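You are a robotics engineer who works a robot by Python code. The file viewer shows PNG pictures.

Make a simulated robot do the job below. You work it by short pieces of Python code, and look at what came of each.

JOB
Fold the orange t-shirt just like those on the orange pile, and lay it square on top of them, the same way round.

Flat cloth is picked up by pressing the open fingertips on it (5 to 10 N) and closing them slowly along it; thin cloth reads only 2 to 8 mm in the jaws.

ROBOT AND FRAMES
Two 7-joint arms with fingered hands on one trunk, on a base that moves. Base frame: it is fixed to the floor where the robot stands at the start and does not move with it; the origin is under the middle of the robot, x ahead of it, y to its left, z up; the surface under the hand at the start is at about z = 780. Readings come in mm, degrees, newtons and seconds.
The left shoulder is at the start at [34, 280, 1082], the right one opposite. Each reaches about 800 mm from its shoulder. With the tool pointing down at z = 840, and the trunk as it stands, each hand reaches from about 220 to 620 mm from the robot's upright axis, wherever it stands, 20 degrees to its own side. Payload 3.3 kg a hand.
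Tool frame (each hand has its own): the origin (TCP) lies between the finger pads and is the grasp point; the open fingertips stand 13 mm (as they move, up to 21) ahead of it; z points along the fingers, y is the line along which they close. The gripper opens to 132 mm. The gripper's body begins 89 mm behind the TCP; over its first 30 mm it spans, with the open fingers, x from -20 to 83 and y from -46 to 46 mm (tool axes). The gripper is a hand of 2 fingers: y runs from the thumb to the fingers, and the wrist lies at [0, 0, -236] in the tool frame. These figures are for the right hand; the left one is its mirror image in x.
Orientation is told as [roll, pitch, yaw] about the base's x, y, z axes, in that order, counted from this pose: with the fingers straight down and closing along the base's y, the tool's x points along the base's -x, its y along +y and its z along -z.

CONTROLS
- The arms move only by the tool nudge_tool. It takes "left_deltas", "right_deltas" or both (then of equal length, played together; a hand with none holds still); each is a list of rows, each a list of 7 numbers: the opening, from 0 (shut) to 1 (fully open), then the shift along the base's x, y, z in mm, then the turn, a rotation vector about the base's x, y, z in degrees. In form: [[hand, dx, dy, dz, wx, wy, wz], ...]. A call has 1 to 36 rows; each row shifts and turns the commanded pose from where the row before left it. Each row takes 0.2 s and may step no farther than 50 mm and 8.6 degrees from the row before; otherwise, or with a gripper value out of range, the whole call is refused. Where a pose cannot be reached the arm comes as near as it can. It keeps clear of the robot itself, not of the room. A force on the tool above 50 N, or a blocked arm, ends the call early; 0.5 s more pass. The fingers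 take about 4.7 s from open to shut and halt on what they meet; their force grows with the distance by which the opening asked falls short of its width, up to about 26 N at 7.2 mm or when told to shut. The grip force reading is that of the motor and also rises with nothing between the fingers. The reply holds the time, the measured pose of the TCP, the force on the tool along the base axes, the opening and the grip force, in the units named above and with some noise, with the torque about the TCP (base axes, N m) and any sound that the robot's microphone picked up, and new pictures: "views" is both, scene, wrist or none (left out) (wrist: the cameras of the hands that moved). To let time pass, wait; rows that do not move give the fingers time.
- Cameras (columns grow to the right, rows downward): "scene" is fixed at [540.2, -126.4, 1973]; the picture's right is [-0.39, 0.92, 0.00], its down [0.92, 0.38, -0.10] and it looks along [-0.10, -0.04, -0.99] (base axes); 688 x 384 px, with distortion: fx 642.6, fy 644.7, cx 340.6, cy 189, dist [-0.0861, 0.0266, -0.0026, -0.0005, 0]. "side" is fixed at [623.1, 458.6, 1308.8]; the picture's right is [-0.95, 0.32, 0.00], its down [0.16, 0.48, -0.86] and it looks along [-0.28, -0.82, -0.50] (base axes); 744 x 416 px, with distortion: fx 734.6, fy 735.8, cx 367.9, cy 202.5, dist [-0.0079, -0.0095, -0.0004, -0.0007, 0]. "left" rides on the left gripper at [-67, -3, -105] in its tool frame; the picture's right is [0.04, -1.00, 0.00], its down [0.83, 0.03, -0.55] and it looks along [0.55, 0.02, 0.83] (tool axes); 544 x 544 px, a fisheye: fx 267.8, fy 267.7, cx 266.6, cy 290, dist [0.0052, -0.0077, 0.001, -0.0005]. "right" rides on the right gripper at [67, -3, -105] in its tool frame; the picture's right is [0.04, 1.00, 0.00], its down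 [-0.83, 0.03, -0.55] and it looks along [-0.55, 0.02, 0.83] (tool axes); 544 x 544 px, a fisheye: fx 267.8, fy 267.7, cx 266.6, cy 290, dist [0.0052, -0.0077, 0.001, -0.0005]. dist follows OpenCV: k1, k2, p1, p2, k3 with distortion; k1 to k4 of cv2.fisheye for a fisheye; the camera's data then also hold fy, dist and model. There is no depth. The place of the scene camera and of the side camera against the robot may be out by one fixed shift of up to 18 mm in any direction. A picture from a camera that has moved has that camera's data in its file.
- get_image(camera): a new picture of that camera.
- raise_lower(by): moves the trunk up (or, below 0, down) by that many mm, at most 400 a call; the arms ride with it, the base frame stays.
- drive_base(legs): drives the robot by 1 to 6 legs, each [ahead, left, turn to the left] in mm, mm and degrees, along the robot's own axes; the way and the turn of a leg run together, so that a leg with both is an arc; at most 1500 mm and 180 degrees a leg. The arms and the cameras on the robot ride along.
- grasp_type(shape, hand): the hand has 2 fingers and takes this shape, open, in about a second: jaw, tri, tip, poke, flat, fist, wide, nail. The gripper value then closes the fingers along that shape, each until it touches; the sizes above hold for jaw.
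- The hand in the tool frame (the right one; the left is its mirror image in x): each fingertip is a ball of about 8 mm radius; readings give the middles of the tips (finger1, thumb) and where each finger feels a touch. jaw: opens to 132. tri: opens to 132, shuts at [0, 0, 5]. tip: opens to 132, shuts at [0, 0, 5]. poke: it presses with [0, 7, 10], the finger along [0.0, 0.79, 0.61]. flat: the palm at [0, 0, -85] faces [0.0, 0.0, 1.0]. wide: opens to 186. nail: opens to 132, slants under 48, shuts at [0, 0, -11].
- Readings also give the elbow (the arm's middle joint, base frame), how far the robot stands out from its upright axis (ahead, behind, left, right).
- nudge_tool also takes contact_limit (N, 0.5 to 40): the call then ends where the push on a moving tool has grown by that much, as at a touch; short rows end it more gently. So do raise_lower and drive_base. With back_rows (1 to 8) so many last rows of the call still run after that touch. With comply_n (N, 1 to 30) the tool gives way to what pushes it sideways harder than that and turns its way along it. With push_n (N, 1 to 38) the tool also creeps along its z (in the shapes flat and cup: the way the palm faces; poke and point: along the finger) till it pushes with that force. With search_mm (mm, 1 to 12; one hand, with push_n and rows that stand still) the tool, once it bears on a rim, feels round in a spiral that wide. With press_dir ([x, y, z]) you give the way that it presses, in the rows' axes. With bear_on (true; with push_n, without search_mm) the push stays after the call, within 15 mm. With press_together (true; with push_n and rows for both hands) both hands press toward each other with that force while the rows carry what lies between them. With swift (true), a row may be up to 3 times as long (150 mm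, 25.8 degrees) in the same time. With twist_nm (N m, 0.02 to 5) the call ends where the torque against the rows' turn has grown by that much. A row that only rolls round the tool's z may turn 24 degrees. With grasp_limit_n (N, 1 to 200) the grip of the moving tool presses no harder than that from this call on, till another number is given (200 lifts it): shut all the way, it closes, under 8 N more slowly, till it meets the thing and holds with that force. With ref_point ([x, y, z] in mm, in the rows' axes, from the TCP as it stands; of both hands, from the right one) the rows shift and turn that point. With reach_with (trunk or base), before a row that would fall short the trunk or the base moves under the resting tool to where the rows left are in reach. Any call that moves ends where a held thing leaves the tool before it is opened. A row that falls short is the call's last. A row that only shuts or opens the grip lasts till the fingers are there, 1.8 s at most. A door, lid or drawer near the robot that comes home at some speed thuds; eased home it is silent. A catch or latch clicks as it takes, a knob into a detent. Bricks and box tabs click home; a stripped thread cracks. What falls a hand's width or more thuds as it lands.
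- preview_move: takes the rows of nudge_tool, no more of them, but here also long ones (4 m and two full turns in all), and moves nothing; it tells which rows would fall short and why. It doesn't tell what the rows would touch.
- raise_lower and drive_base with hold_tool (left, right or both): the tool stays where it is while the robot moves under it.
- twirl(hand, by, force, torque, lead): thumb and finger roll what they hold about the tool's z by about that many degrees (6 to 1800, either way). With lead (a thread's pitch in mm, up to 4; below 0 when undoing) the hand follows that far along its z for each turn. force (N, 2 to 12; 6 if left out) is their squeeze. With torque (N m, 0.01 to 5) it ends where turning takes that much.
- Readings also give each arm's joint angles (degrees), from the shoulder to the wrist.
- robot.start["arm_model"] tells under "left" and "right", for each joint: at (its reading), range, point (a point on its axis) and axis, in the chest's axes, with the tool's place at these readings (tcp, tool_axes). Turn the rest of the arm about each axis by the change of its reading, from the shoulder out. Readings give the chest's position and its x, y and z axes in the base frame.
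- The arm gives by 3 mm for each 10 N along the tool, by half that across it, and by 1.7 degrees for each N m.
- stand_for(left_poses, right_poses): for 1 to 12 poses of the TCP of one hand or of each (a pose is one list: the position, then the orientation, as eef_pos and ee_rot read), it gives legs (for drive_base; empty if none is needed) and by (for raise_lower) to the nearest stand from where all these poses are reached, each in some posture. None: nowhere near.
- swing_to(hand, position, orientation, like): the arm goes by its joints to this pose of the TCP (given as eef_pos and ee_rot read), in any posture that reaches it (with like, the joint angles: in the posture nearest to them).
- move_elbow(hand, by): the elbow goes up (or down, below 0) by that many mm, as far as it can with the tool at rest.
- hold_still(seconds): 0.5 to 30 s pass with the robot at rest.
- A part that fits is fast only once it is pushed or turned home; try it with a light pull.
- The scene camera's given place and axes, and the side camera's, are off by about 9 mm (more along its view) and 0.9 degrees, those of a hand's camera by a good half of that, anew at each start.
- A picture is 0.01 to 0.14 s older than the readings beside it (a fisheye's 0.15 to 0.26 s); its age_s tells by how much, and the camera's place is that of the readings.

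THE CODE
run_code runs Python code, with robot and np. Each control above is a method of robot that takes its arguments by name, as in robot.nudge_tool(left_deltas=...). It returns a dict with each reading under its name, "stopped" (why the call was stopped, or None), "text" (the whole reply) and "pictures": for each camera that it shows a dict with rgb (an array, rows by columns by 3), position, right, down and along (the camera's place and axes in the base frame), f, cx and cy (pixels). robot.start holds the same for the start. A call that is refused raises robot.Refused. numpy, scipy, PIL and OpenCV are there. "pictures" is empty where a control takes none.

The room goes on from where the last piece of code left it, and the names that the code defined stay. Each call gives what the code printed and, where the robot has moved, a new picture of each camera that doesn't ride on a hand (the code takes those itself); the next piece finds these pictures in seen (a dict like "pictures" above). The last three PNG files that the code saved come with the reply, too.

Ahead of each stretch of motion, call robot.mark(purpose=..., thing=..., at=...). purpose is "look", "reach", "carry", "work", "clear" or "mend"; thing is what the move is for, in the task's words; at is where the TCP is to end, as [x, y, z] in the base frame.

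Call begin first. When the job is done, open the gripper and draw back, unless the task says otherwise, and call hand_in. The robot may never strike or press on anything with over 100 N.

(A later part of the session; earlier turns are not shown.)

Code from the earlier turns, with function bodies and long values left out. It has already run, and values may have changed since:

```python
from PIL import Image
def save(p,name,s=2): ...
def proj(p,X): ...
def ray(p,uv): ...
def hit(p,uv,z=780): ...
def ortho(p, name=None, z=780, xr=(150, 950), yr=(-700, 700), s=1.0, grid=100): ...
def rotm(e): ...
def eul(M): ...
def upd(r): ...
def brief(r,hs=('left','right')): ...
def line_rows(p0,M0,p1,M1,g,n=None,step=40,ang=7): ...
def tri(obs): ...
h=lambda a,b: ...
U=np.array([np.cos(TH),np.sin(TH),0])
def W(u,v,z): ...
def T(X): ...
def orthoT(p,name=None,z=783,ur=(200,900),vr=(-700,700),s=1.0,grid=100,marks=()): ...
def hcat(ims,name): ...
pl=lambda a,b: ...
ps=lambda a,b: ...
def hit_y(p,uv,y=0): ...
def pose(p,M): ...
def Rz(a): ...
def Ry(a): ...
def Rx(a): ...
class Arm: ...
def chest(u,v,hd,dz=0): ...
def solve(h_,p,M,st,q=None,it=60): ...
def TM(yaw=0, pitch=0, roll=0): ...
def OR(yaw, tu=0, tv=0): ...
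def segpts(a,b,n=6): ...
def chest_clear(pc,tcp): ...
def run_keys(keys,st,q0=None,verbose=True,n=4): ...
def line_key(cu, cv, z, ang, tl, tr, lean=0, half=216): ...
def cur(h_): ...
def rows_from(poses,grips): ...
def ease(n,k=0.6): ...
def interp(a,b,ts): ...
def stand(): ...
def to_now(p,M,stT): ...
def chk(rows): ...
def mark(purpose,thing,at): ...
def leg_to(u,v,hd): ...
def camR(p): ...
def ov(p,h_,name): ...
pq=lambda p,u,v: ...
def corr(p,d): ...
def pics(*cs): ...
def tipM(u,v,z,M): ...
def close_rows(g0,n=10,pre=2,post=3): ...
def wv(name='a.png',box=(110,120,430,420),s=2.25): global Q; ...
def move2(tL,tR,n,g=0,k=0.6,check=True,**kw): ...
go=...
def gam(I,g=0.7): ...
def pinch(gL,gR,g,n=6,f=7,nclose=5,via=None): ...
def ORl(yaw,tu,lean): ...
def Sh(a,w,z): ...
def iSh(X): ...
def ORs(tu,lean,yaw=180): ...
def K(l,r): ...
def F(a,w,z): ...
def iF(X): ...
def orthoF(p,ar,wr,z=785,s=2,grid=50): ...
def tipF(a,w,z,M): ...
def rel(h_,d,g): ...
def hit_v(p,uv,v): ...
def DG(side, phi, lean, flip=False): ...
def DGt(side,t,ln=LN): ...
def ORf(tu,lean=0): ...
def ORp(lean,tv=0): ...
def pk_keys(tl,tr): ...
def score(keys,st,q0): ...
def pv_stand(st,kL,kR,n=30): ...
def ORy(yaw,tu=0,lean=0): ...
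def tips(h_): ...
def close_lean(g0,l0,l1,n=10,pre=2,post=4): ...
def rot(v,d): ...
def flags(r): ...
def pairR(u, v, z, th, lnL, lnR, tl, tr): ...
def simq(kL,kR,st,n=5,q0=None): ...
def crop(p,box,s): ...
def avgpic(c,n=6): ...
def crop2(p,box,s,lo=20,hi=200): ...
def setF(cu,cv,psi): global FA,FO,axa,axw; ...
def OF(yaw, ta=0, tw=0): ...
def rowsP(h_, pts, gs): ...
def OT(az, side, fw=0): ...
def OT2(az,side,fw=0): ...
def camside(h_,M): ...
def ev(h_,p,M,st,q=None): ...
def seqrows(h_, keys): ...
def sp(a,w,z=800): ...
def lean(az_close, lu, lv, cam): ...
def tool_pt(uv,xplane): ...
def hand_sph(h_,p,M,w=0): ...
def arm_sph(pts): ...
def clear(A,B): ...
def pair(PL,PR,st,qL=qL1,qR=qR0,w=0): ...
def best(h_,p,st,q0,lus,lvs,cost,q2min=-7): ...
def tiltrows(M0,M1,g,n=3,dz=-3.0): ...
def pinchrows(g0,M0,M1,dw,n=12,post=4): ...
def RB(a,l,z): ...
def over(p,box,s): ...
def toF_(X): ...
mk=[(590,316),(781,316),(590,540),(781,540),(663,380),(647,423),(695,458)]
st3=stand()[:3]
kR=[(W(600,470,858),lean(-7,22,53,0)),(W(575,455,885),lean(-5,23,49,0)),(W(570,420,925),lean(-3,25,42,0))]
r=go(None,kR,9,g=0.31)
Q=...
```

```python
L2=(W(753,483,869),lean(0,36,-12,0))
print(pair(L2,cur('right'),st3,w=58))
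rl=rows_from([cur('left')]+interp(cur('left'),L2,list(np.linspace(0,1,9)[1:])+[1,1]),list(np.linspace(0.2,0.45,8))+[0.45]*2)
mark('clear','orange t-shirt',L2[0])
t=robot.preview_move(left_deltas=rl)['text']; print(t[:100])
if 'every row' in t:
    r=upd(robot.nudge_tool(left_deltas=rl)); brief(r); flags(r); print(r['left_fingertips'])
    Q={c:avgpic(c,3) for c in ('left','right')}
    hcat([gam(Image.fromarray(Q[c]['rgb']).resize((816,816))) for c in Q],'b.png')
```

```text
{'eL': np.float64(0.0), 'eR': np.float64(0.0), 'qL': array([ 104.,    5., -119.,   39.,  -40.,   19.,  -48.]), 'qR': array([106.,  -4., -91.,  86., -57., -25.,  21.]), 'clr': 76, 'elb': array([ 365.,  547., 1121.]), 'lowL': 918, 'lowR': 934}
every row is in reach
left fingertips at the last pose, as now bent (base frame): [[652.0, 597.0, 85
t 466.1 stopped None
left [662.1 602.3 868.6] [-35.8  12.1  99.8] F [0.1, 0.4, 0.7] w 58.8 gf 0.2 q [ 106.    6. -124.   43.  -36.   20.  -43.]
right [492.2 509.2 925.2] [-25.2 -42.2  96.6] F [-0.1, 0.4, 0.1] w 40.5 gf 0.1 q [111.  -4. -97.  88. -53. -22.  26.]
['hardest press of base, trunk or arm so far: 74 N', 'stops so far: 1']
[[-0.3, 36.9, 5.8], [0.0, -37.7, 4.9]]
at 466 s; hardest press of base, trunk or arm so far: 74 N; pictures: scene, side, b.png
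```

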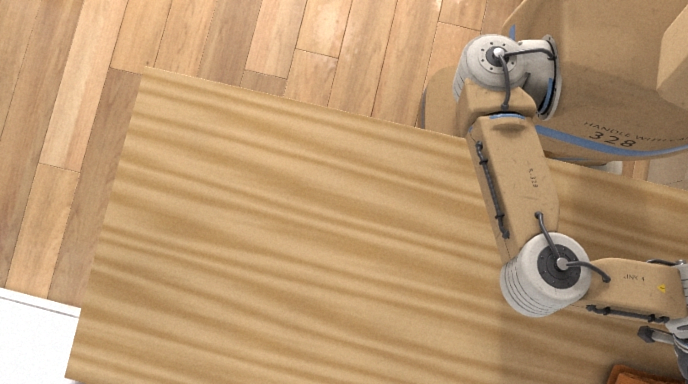

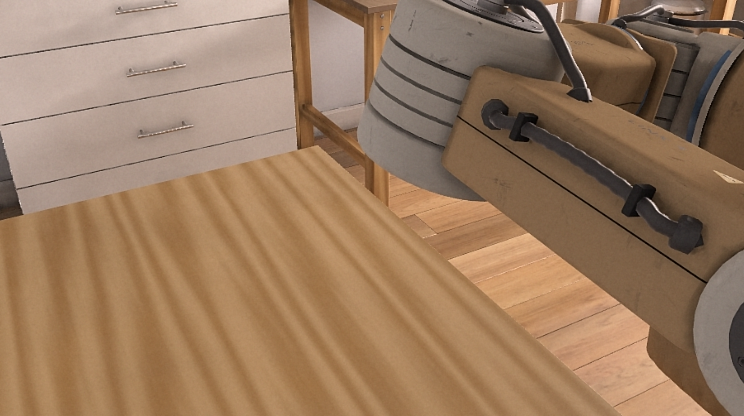

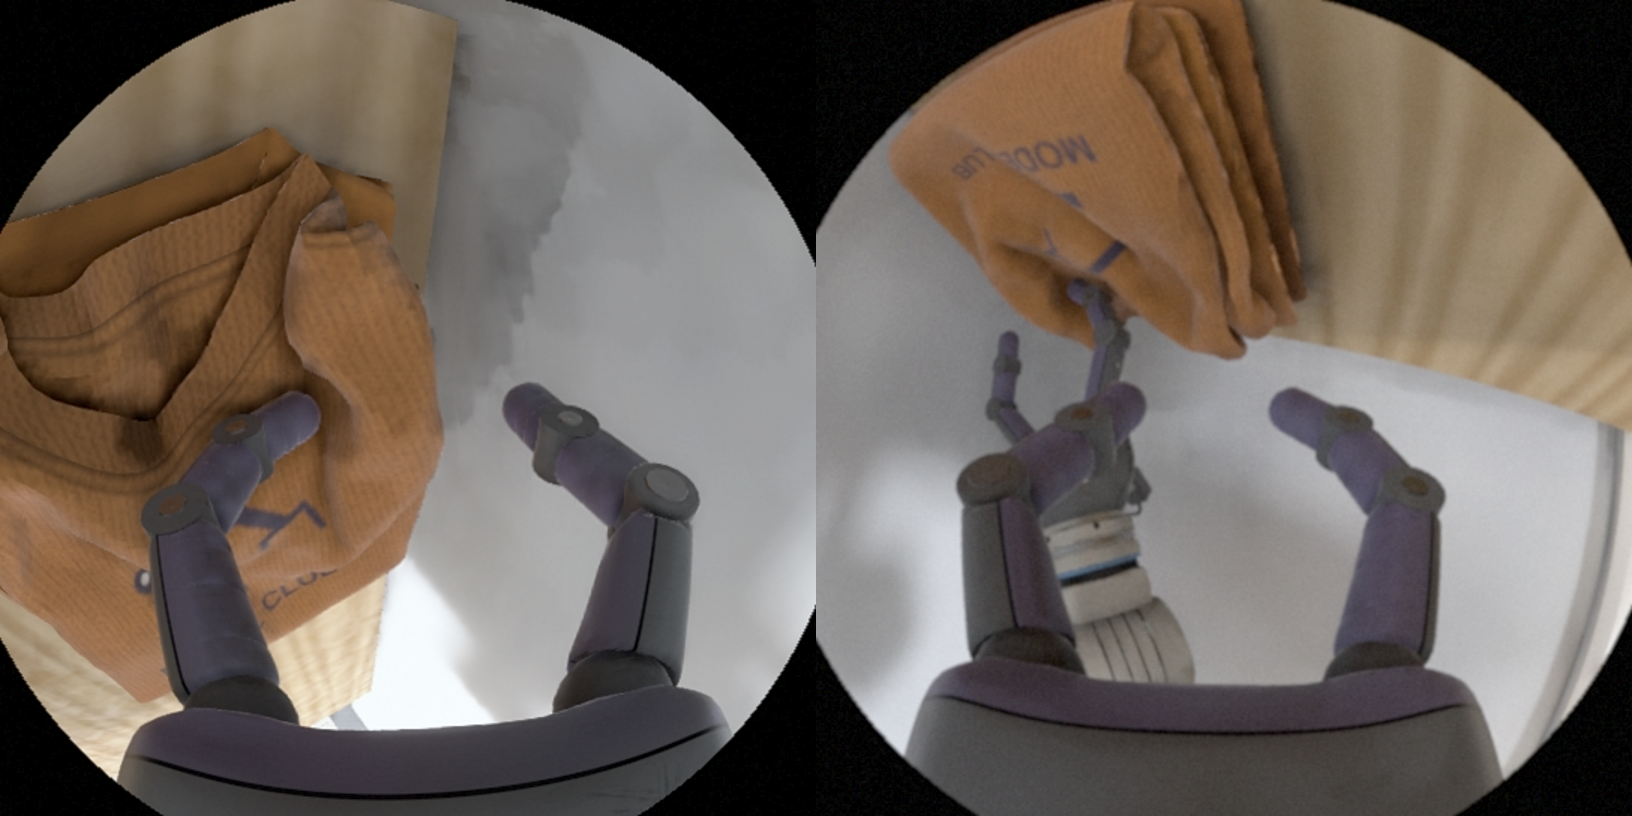

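```python
def hit_u(p,uv,u):
    w=ray(p,np.array(uv,float)); o=p['position']; t=(u-o@U)/(w@U); return T(o+w*t).round(1)
Q={c:avgpic(c,6) for c in ('left','right')}
for uv in [(890,160),(975,255),(1000,295),(1040,328),(1092,347)]:
    print(uv,[hit_u(Q['right'],((uv[0]-816)/1.5,uv[1]/1.5),u).tolist() for u in (745,770)])
print([T(cur('left')[0]+cur('left')[1]@np.array(t)).round() for t in r['left_fingertips']])
hcat([gam(orthoT(Q['left'],z=845,ur=(540,850),vr=(260,620),s=2.4,grid=50,marks=mk)),crop2(Q['right'],(30,0,350,260),2.8,10,180)],'a.png')
```

```text
(890, 160) [[745.0, 319.7, 859.5], [770.0, 321.6, 849.0]]
(975, 255) [[745.0, 402.3, 867.8], [770.0, 413.3, 858.2]]
(1000, 295) [[745.0, 433.9, 877.3], [770.0, 448.3, 868.8]]
(1040, 328) [[745.0, 477.4, 877.7], [770.0, 496.6, 869.2]]
(1092, 347) [[745.0, 535.4, 862.4], [770.0, 561.0, 852.3]]
[array([727., 478., 843.]), array([787., 487., 886.])]
at 466 s; hardest press of base, trunk or arm so far: 74 N; pictures: a.png
```

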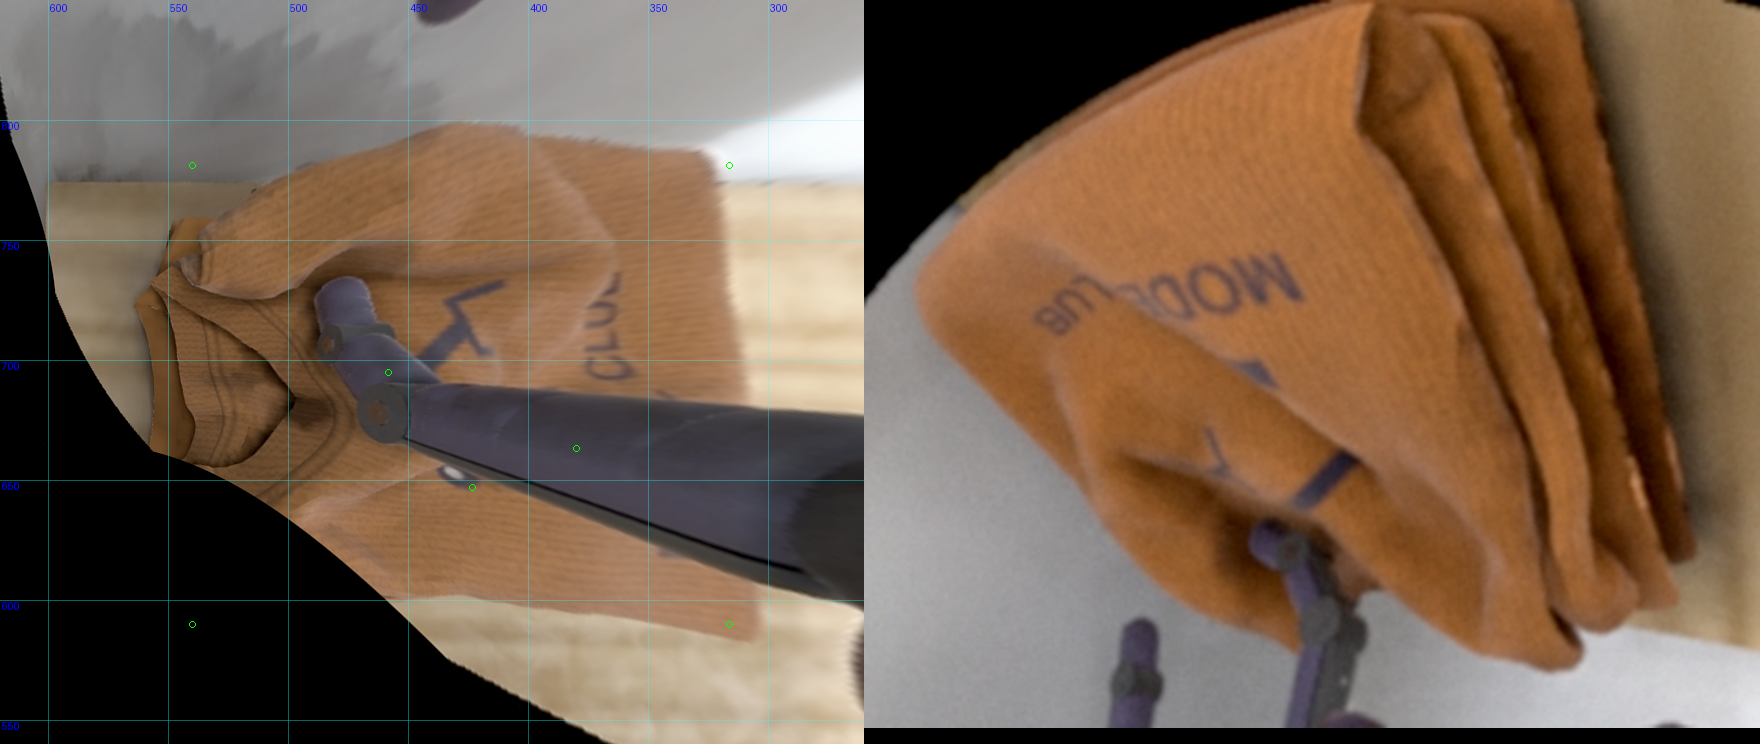

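```python
kL=[(W(764,486,880),lean(0,39,-12,0)),(W(783,489,886),lean(0,45,-12,0)),(W(770,486,920),lean(0,40,-10,0)),(W(735,470,950),lean(0,29,-8,0))]
for a in kL: print(pair(a,cur('right'),st3,w=58),[T(a[0]+a[1]@np.array(t)).round() for t in r['left_fingertips']])
mark('work','orange t-shirt',kL[1][0])
r=go(kL,None,14,g=0.45)
if r:
    flags(r); Q={c:avgpic(c,4) for c in ('left','right')}
    hcat([gam(Image.fromarray(Q[c]['rgb']).resize((816,816))) for c in Q],'b.png')
    hcat([gam(orthoT(Q[c],z=845,ur=(540,850),vr=(260,620),s=2.4,grid=50,marks=mk)) for c in Q],'a.png')
```

```text
{'eL': np.float64(0.0), 'eR': np.float64(0.0), 'qL': array([ 105.,    6., -119.,   39.,  -38.,   17.,  -48.]), 'qR': array([106.,  -4., -91.,  85., -57., -25.,  21.]), 'clr': 82, 'elb': array([ 365.,  549., 1122.]), 'lowL': 925, 'lowR': 933} [array([739., 481., 853.]), array([796., 490., 899.])]
{'eL': np.float64(0.0), 'eR': np.float64(0.0), 'qL': array([ 103.,    7., -119.,   41.,  -32.,   11.,  -47.]), 'qR': array([106.,  -4., -91.,  85., -57., -25.,  21.]), 'clr': 89, 'elb': array([ 364.,  555., 1116.]), 'lowL': 921, 'lowR': 933} [array([761., 483., 856.]), array([813., 494., 909.])]
{'eL': np.float64(0.0), 'eR': np.float64(0.0), 'qL': array([ 108.,    3., -120.,   35.,  -41.,   20.,  -49.]), 'qR': array([106.,  -4., -91.,  85., -57., -25.,  21.]), 'clr': 94, 'elb': array([ 365.,  533., 1140.]), 'lowL': 964, 'lowR': 933} [array([745., 481., 892.]), array([802., 490., 940.])]
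{'eL': np.float64(0.0), 'eR': np.float64(0.0), 'qL': array([ 114.,   -7., -140.,   25.,  -43.,   47.,  -40.]), 'qR': array([106.,  -4., -91.,  85., -57., -25.,  21.]), 'clr': 68, 'elb': array([ 365.,  488., 1160.]), 'lowL': 1010, 'lowR': 933} [array([706., 467., 927.]), array([770., 472., 964.])]
t 470.1 stopped None
left [646.2 585.4 950.7] [-29.1   8.   99.4] F [0.0, 0.4, 0.4] w 59.2 gf 0.0 q [ 115.   -7. -136.   27.  -46.   44.  -42.]
right [492.2 508.9 925.2] [-25.2 -42.2  96.6] F [-0.1, 0.2, 0.1] w 40.5 gf 0.0 q [111.  -4. -97.  88. -53. -22.  26.]
['hardest press of base, trunk or arm so far: 74 N', 'stops so far: 1']
at 470 s; hardest press of base, trunk or arm so far: 74 N; pictures: scene, side, b.png, a.png
```

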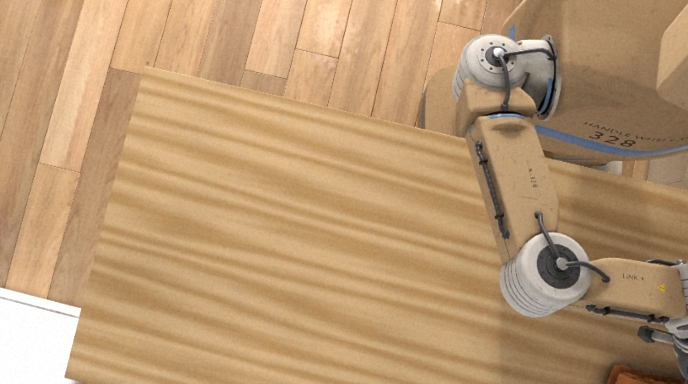

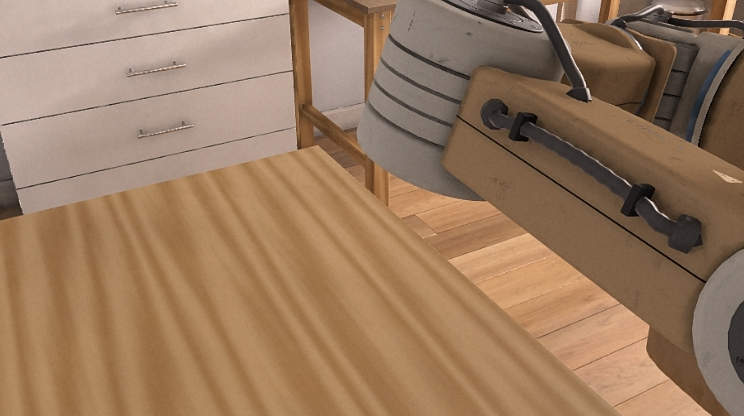

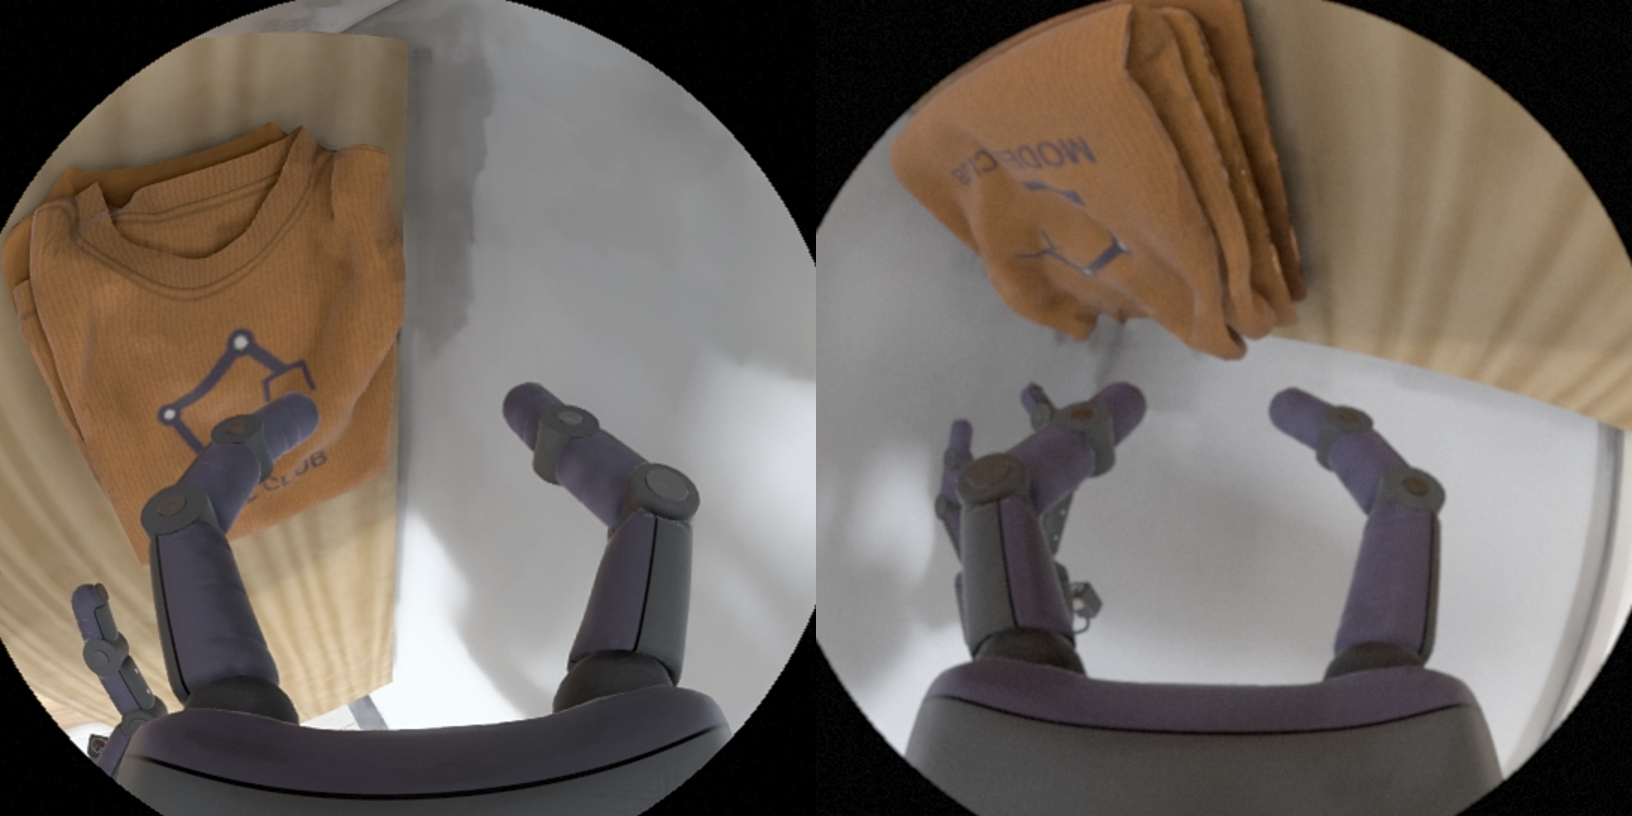

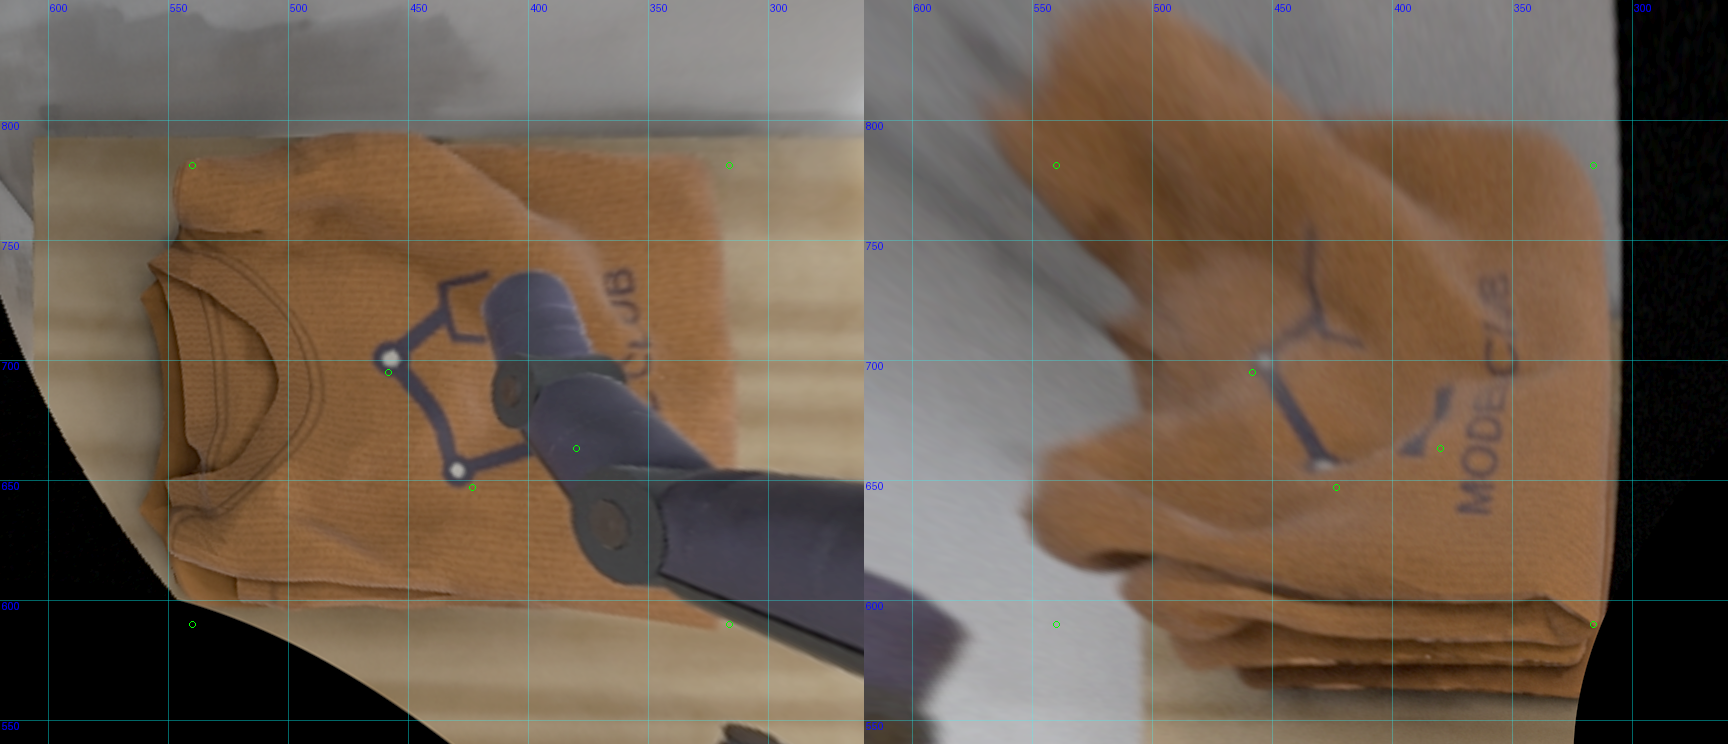

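```python
Q={c:avgpic(c,8) for c in ('left','right')}
for uv in [(892,160),(975,255),(992,288),(1015,314),(1055,330),(1088,340)]:
    print(uv,[hit_u(Q['right'],((uv[0]-816)/1.5,uv[1]/1.5),u).tolist() for u in (755,775)])
for nm,a,b in [('top dot',(241,342),(1088,274)),('elbow',(169,414),(1120,247)),('B',(320,458),(960,174)),('far neck',(303,125),(1122,322)),('far sh',(385,148),(1087,338))]:
    X,e=tri([(Q['left'],np.array(a)/1.5),(Q['right'],(np.array(b)-[816,0])/1.5)]); print(nm,T(X).round(1),e)
hcat([crop2(Q['left'],(0,70,290,390),3,10,180),crop2(Q['right'],(30,0,350,260),3,10,180)],'a.png')
```

```text
(892, 160) [[755.0, 321.2, 854.6], [775.0, 322.7, 846.1]]
(975, 255) [[755.0, 406.4, 864.0], [775.0, 415.1, 856.4]]
(992, 288) [[755.0, 430.9, 873.7], [775.0, 441.7, 866.9]]
(1015, 314) [[755.0, 458.3, 877.9], [775.0, 471.4, 871.4]]
(1055, 330) [[755.0, 499.0, 868.1], [775.0, 515.5, 860.7]]
(1088, 340) [[755.0, 537.1, 856.1], [775.0, 556.8, 847.7]]
top dot [701.3 456.8 844.7] [np.float64(0.2), np.float64(0.1)]
elbow [655.3 429.2 846.3] [np.float64(1.5), np.float64(1.6)]
B [735.3 358.1 841.5] [np.float64(0.3), np.float64(0.3)]
far neck [748.1 559.7 823.6] [np.float64(0.6), np.float64(0.3)]
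far sh [774.9 548.4 850.1] [np.float64(6.4), np.float64(3.4)]
at 470 s; hardest press of base, trunk or arm so far: 74 N; pictures: a.png
```

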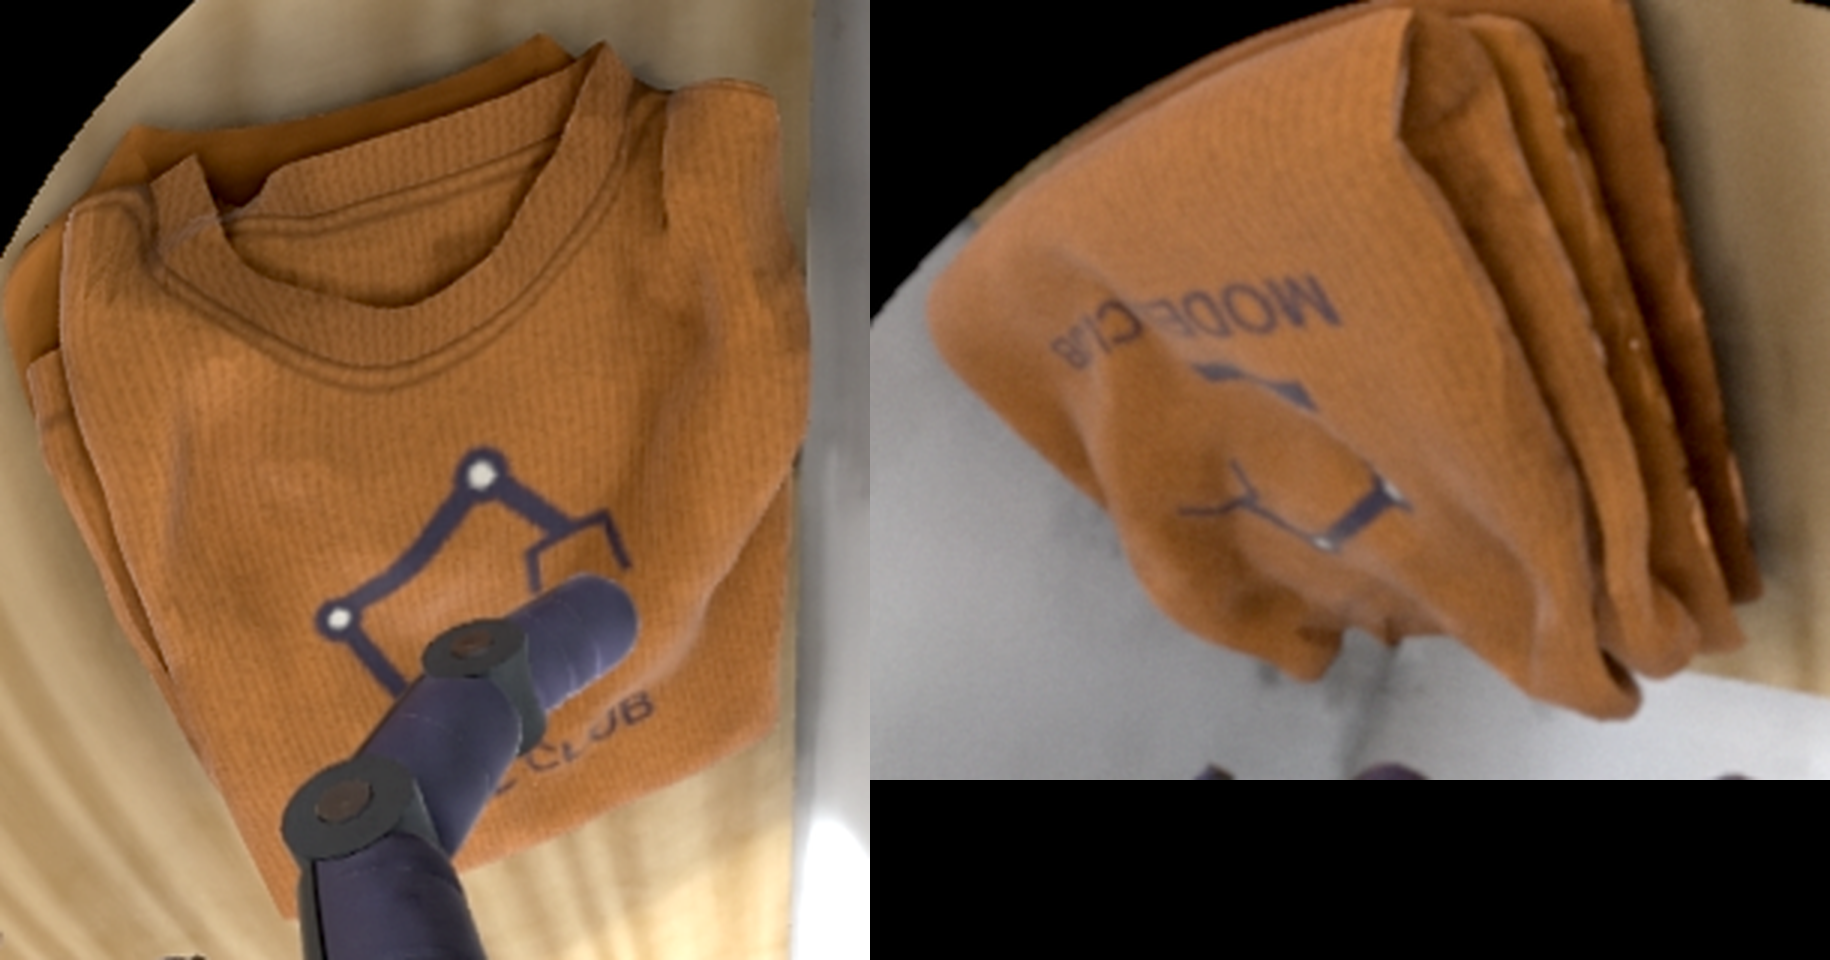

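```python
Mp=lean(0,38,-9,0)
kL=[(W(762,462,905),lean(0,37,-9,0)),(W(768,460,880),Mp)]
for a in kL+[(W(768,460,846),Mp)]: print(pair(a,cur('right'),st3))
mark('work','orange t-shirt',W(768,460,848))
r=go(kL,None,8,g=0.1)
if r:
    r=go([(W(768,460,846),Mp)],None,5,g=0.1,contact_limit=3)
    flags(r); print(T(cur('left')[0])); Q={c:avgpic(c,3) for c in ('left','right')}
    hcat([gam(Image.fromarray(Q[c]['rgb']).resize((816,816))) for c in Q],'b.png')
```

```text
{'eL': np.float64(0.0), 'eR': np.float64(0.0), 'qL': array([ 107.,   -2., -121.,   32.,  -44.,   22.,  -48.]), 'qR': array([106.,  -4., -91.,  85., -57., -25.,  21.]), 'clr': 86, 'elb': array([ 369.,  512., 1134.]), 'lowL': 953, 'lowR': 933}
{'eL': np.float64(0.0), 'eR': np.float64(0.0), 'qL': array([ 104.,   -2., -121.,   31.,  -41.,   19.,  -49.]), 'qR': array([106.,  -4., -91.,  85., -57., -25.,  21.]), 'clr': 77, 'elb': array([ 372.,  510., 1117.]), 'lowL': 927, 'lowR': 933}
{'eL': np.float64(0.0), 'eR': np.float64(0.0), 'qL': array([ 100.,   -2., -120.,   30.,  -39.,   17.,  -49.]), 'qR': array([106.,  -4., -91.,  85., -57., -25.,  21.]), 'clr': 58, 'elb': array([ 373.,  511., 1097.]), 'lowL': 893, 'lowR': 933}
t 472.9 stopped None
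left [680.6 582.  879.8] [-37.6   9.1  99.8] F [-0.1, 0.6, 0.7] w 12.8 gf 0.0 q [ 106.   -2. -124.   35.  -39.   20.  -44.]
right [492.2 509.  925.2] [-25.2 -42.2  96.6] F [0.1, 0.2, -0.1] w 40.5 gf 0.1 q [111.  -4. -97.  88. -53. -22.  26.]
t 475.0 stopped stopped in row 5 (left hand): the force on the tool changed by as much as was asked; the commanded pose now lies on the row's line, as far along as the tool got
left [680.6 581.5 851.2] [-38.    9.   99.7] F [0.1, 0.8, 2.9] w 12.2 gf 0.0 q [ 103.   -1. -124.   36.  -37.   16.  -44.]
right [492.2 509.  925. ] [-25.2 -42.2  96.6] F [-0.4, 0.2, -0.1] w 40.5 gf 0.1 q [111.  -4. -97.  88. -53. -22.  26.]
['hardest press of base, trunk or arm so far: 74 N', 'stops so far: 1', "stopped in row 5 (left hand): the force on the tool changed by as much as was asked; the commanded pose now lies on the row's line, as far along as the tool got"]
[768.04492905 459.85388654 851.2       ]
at 475 s; hardest press of base, trunk or arm so far: 74 N; pictures: scene, side, b.png
```

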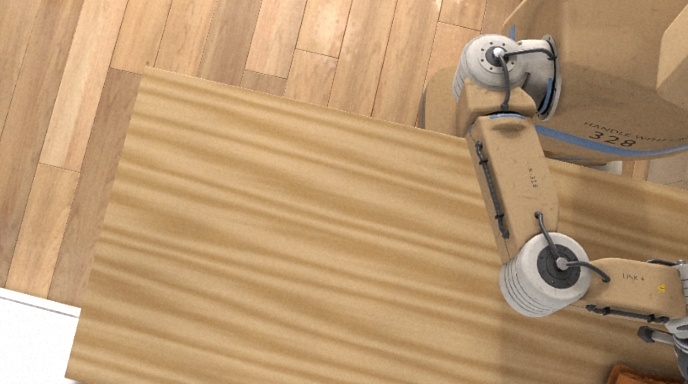

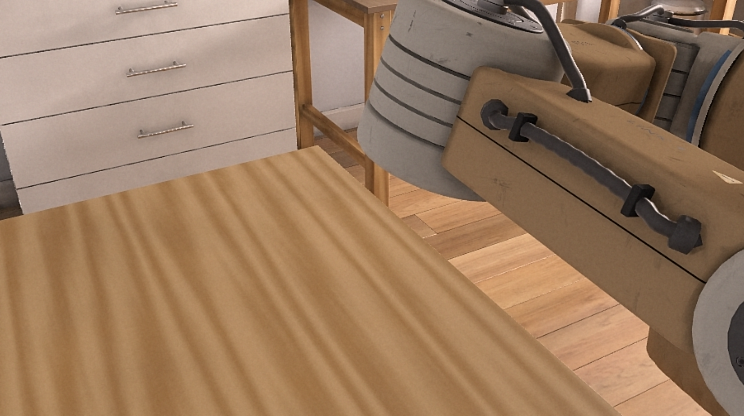

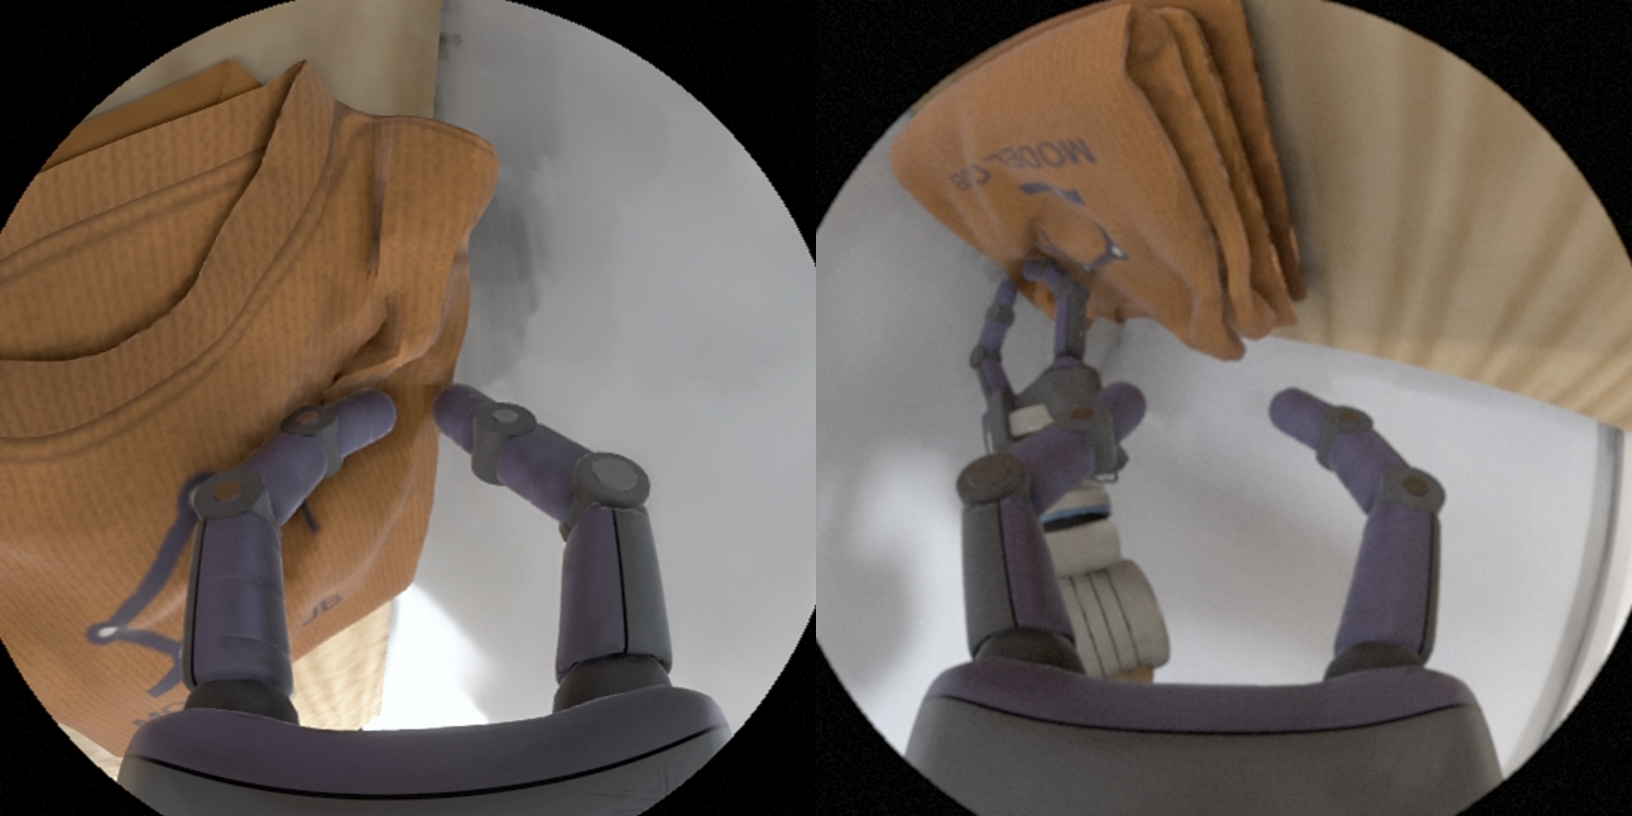

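```python
kL=[(W(766,460,890),lean(0,38,-9,0)),(W(730,440,965),lean(0,32,-10,0))]
for a in kL: print(pair(a,cur('right'),st3,w=60))
mark('clear','orange t-shirt',kL[-1][0])
r=go(kL,None,9,g=0.45)
if r:
    flags(r); Q={c:avgpic(c,6) for c in ('left','right')}
    hcat([crop2(Q['left'],(0,40,290,380),2.8,10,180),crop2(Q['right'],(30,0,350,260),3,10,180)],'b.png')
    hcat([gam(orthoT(Q[c],z=845,ur=(540,850),vr=(260,620),s=2.4,grid=50,marks=mk)) for c in Q],'a.png')
```

```text
{'eL': np.float64(0.0), 'eR': np.float64(0.0), 'qL': array([ 105.,   -1., -120.,   33.,  -42.,   19.,  -48.]), 'qR': array([106.,  -4., -91.,  85., -57., -25.,  21.]), 'clr': 65, 'elb': array([ 370.,  514., 1125.]), 'lowL': 937, 'lowR': 933}
{'eL': np.float64(0.0), 'eR': np.float64(0.0), 'qL': array([ 117.,   -3., -122.,   35.,  -52.,   31.,  -45.]), 'qR': array([106.,  -4., -91.,  85., -57., -25.,  21.]), 'clr': 51, 'elb': array([ 357.,  501., 1180.]), 'lowL': 1020, 'lowR': 933}
t 478.0 stopped None
left [646.1 555.3 964.4] [-32.5  10.1  99.7] F [0.2, 0.4, 0.6] w 59.5 gf 0.0 q [ 118.   -1. -121.   40.  -51.   28.  -43.]
right [492.2 509.  925.2] [-25.2 -42.2  96.6] F [-0.2, 0.4, -0.5] w 40.5 gf 0.0 q [111.  -4. -97.  88. -53. -22.  26.]
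['hardest press of base, trunk or arm so far: 74 N', 'stops so far: 1']
at 478 s; hardest press of base, trunk or arm so far: 74 N; pictures: scene, side, b.png, a.png
```

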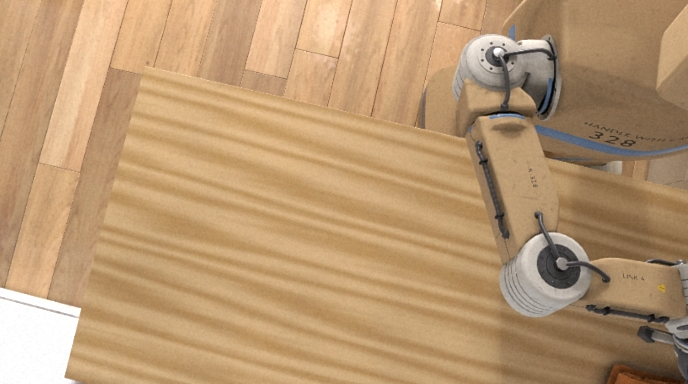

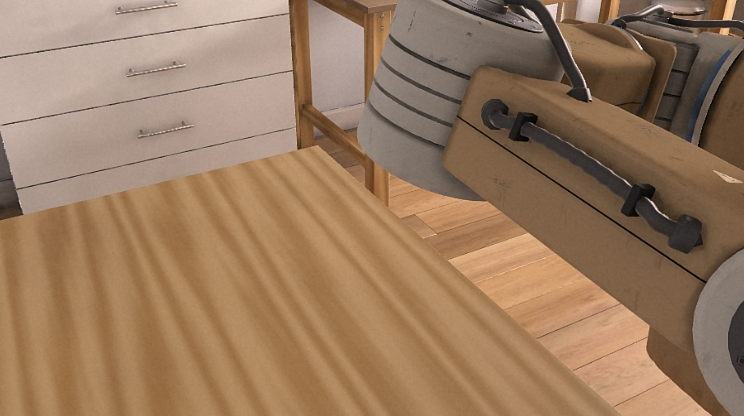

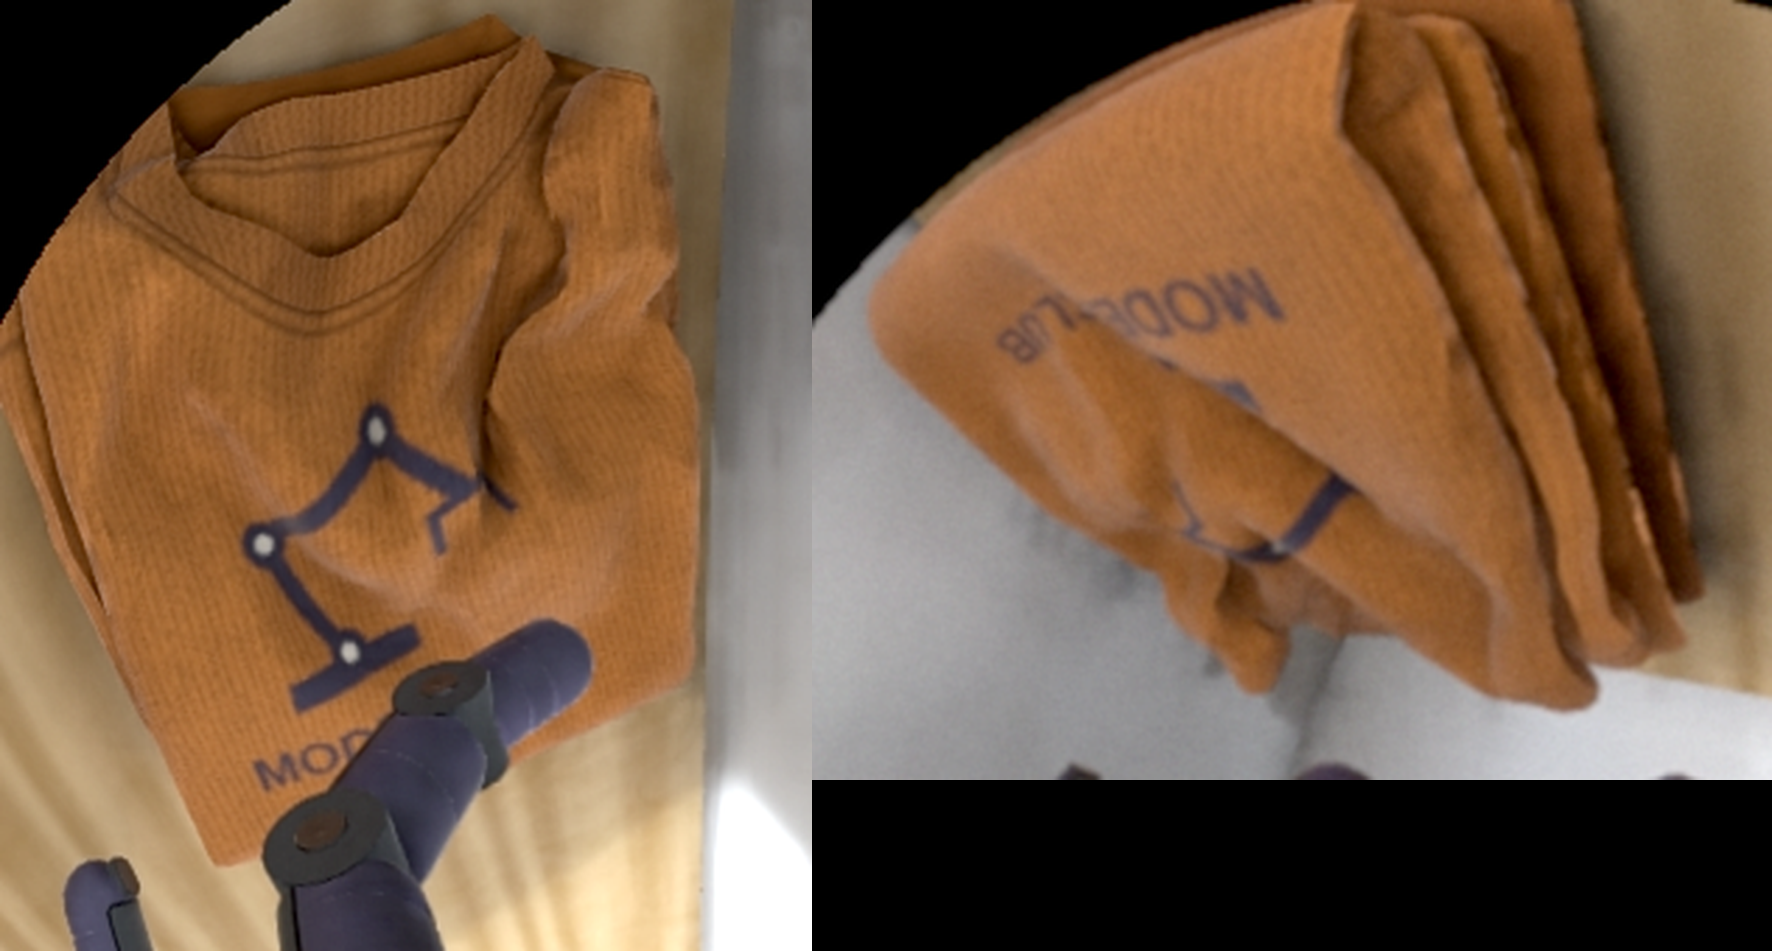

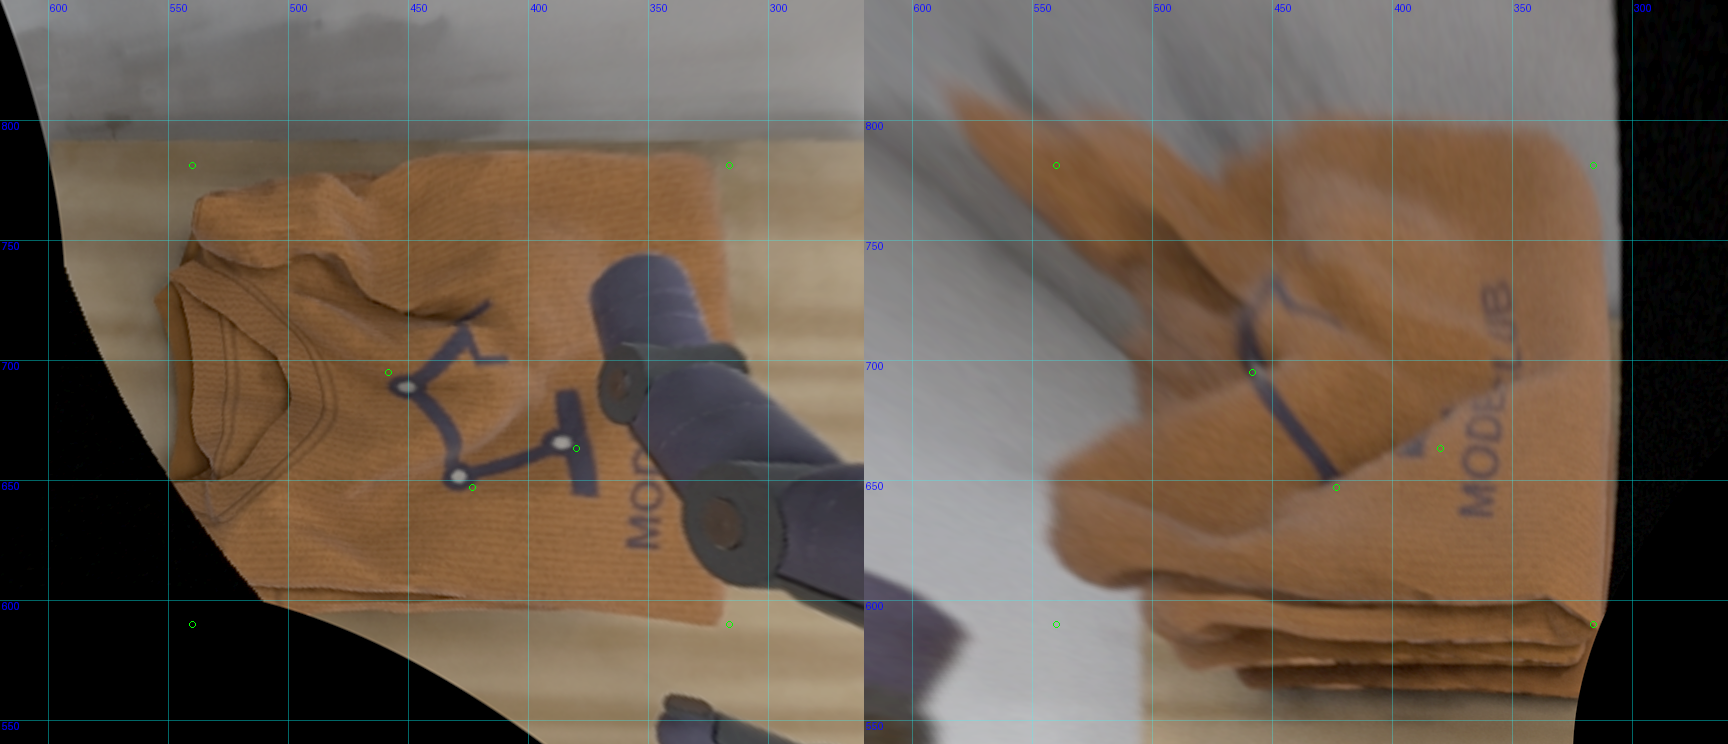

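```python
Lp=lambda x,y:np.array([x/2.8,y/2.8+40]); Rp=lambda x,y:np.array([(x-812)/3+30,y/3])
for nm,a,b in [('top dot',Lp(377,430),Rp(1278,549)),('grip corner',Lp(432,520),Rp(1197,522)),('grip tip',Lp(440,551),Rp(1174,482)),('far sh',Lp(590,70),Rp(1262,693)),('base bar',Lp(298,700),Rp(1255,410))]:
    X,e=tri([(Q['left'],a),(Q['right'],b)]); print(nm,T(X).round(1),e)
for uv in [(872,300),(1050,500),(1160,578),(1175,625),(1225,660),(1260,693)]:
    print(uv,[hit_u(Q['right'],Rp(*uv),u).tolist() for u in (745,770)])
for uv in [(1400,635),(1490,695),(1570,708)]:
    print(uv,[hit_u(Q['right'],Rp(*uv),u).tolist() for u in (610,630)])
```

```text
top dot [689.3 451.7 848.9] [np.float64(0.4), np.float64(0.4)]
grip corner [698.1 426.2 857.8] [np.float64(0.1), np.float64(0.1)]
grip tip [699.6 413.4 853.1] [np.float64(0.7), np.float64(0.6)]
far sh [746.8 535.3 863.3] [np.float64(4.9), np.float64(2.7)]
base bar [646.4 386.1 857.9] [np.float64(1.4), np.float64(1.8)]
(872, 300) [[745.0, 316.0, 855.2], [770.0, 317.5, 844.2]]
(1050, 500) [[745.0, 403.4, 863.4], [770.0, 414.5, 853.3]]
(1160, 578) [[745.0, 456.7, 858.1], [770.0, 473.6, 847.5]]
(1175, 625) [[745.0, 472.8, 867.7], [770.0, 491.5, 858.1]]
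(1225, 660) [[745.0, 502.5, 865.3], [770.0, 524.4, 855.5]]
(1260, 693) [[745.0, 527.8, 866.3], [770.0, 552.5, 856.5]]
(1400, 635) [[610.0, 422.7, 889.7], [630.0, 448.6, 875.6]]
(1490, 695) [[610.0, 466.6, 879.4], [630.0, 501.9, 863.1]]
(1570, 708) [[610.0, 516.7, 855.6], [630.0, 562.8, 834.2]]
at 478 s; hardest press of base, trunk or arm so far: 74 N; pictures: none, as the robot has not moved
```

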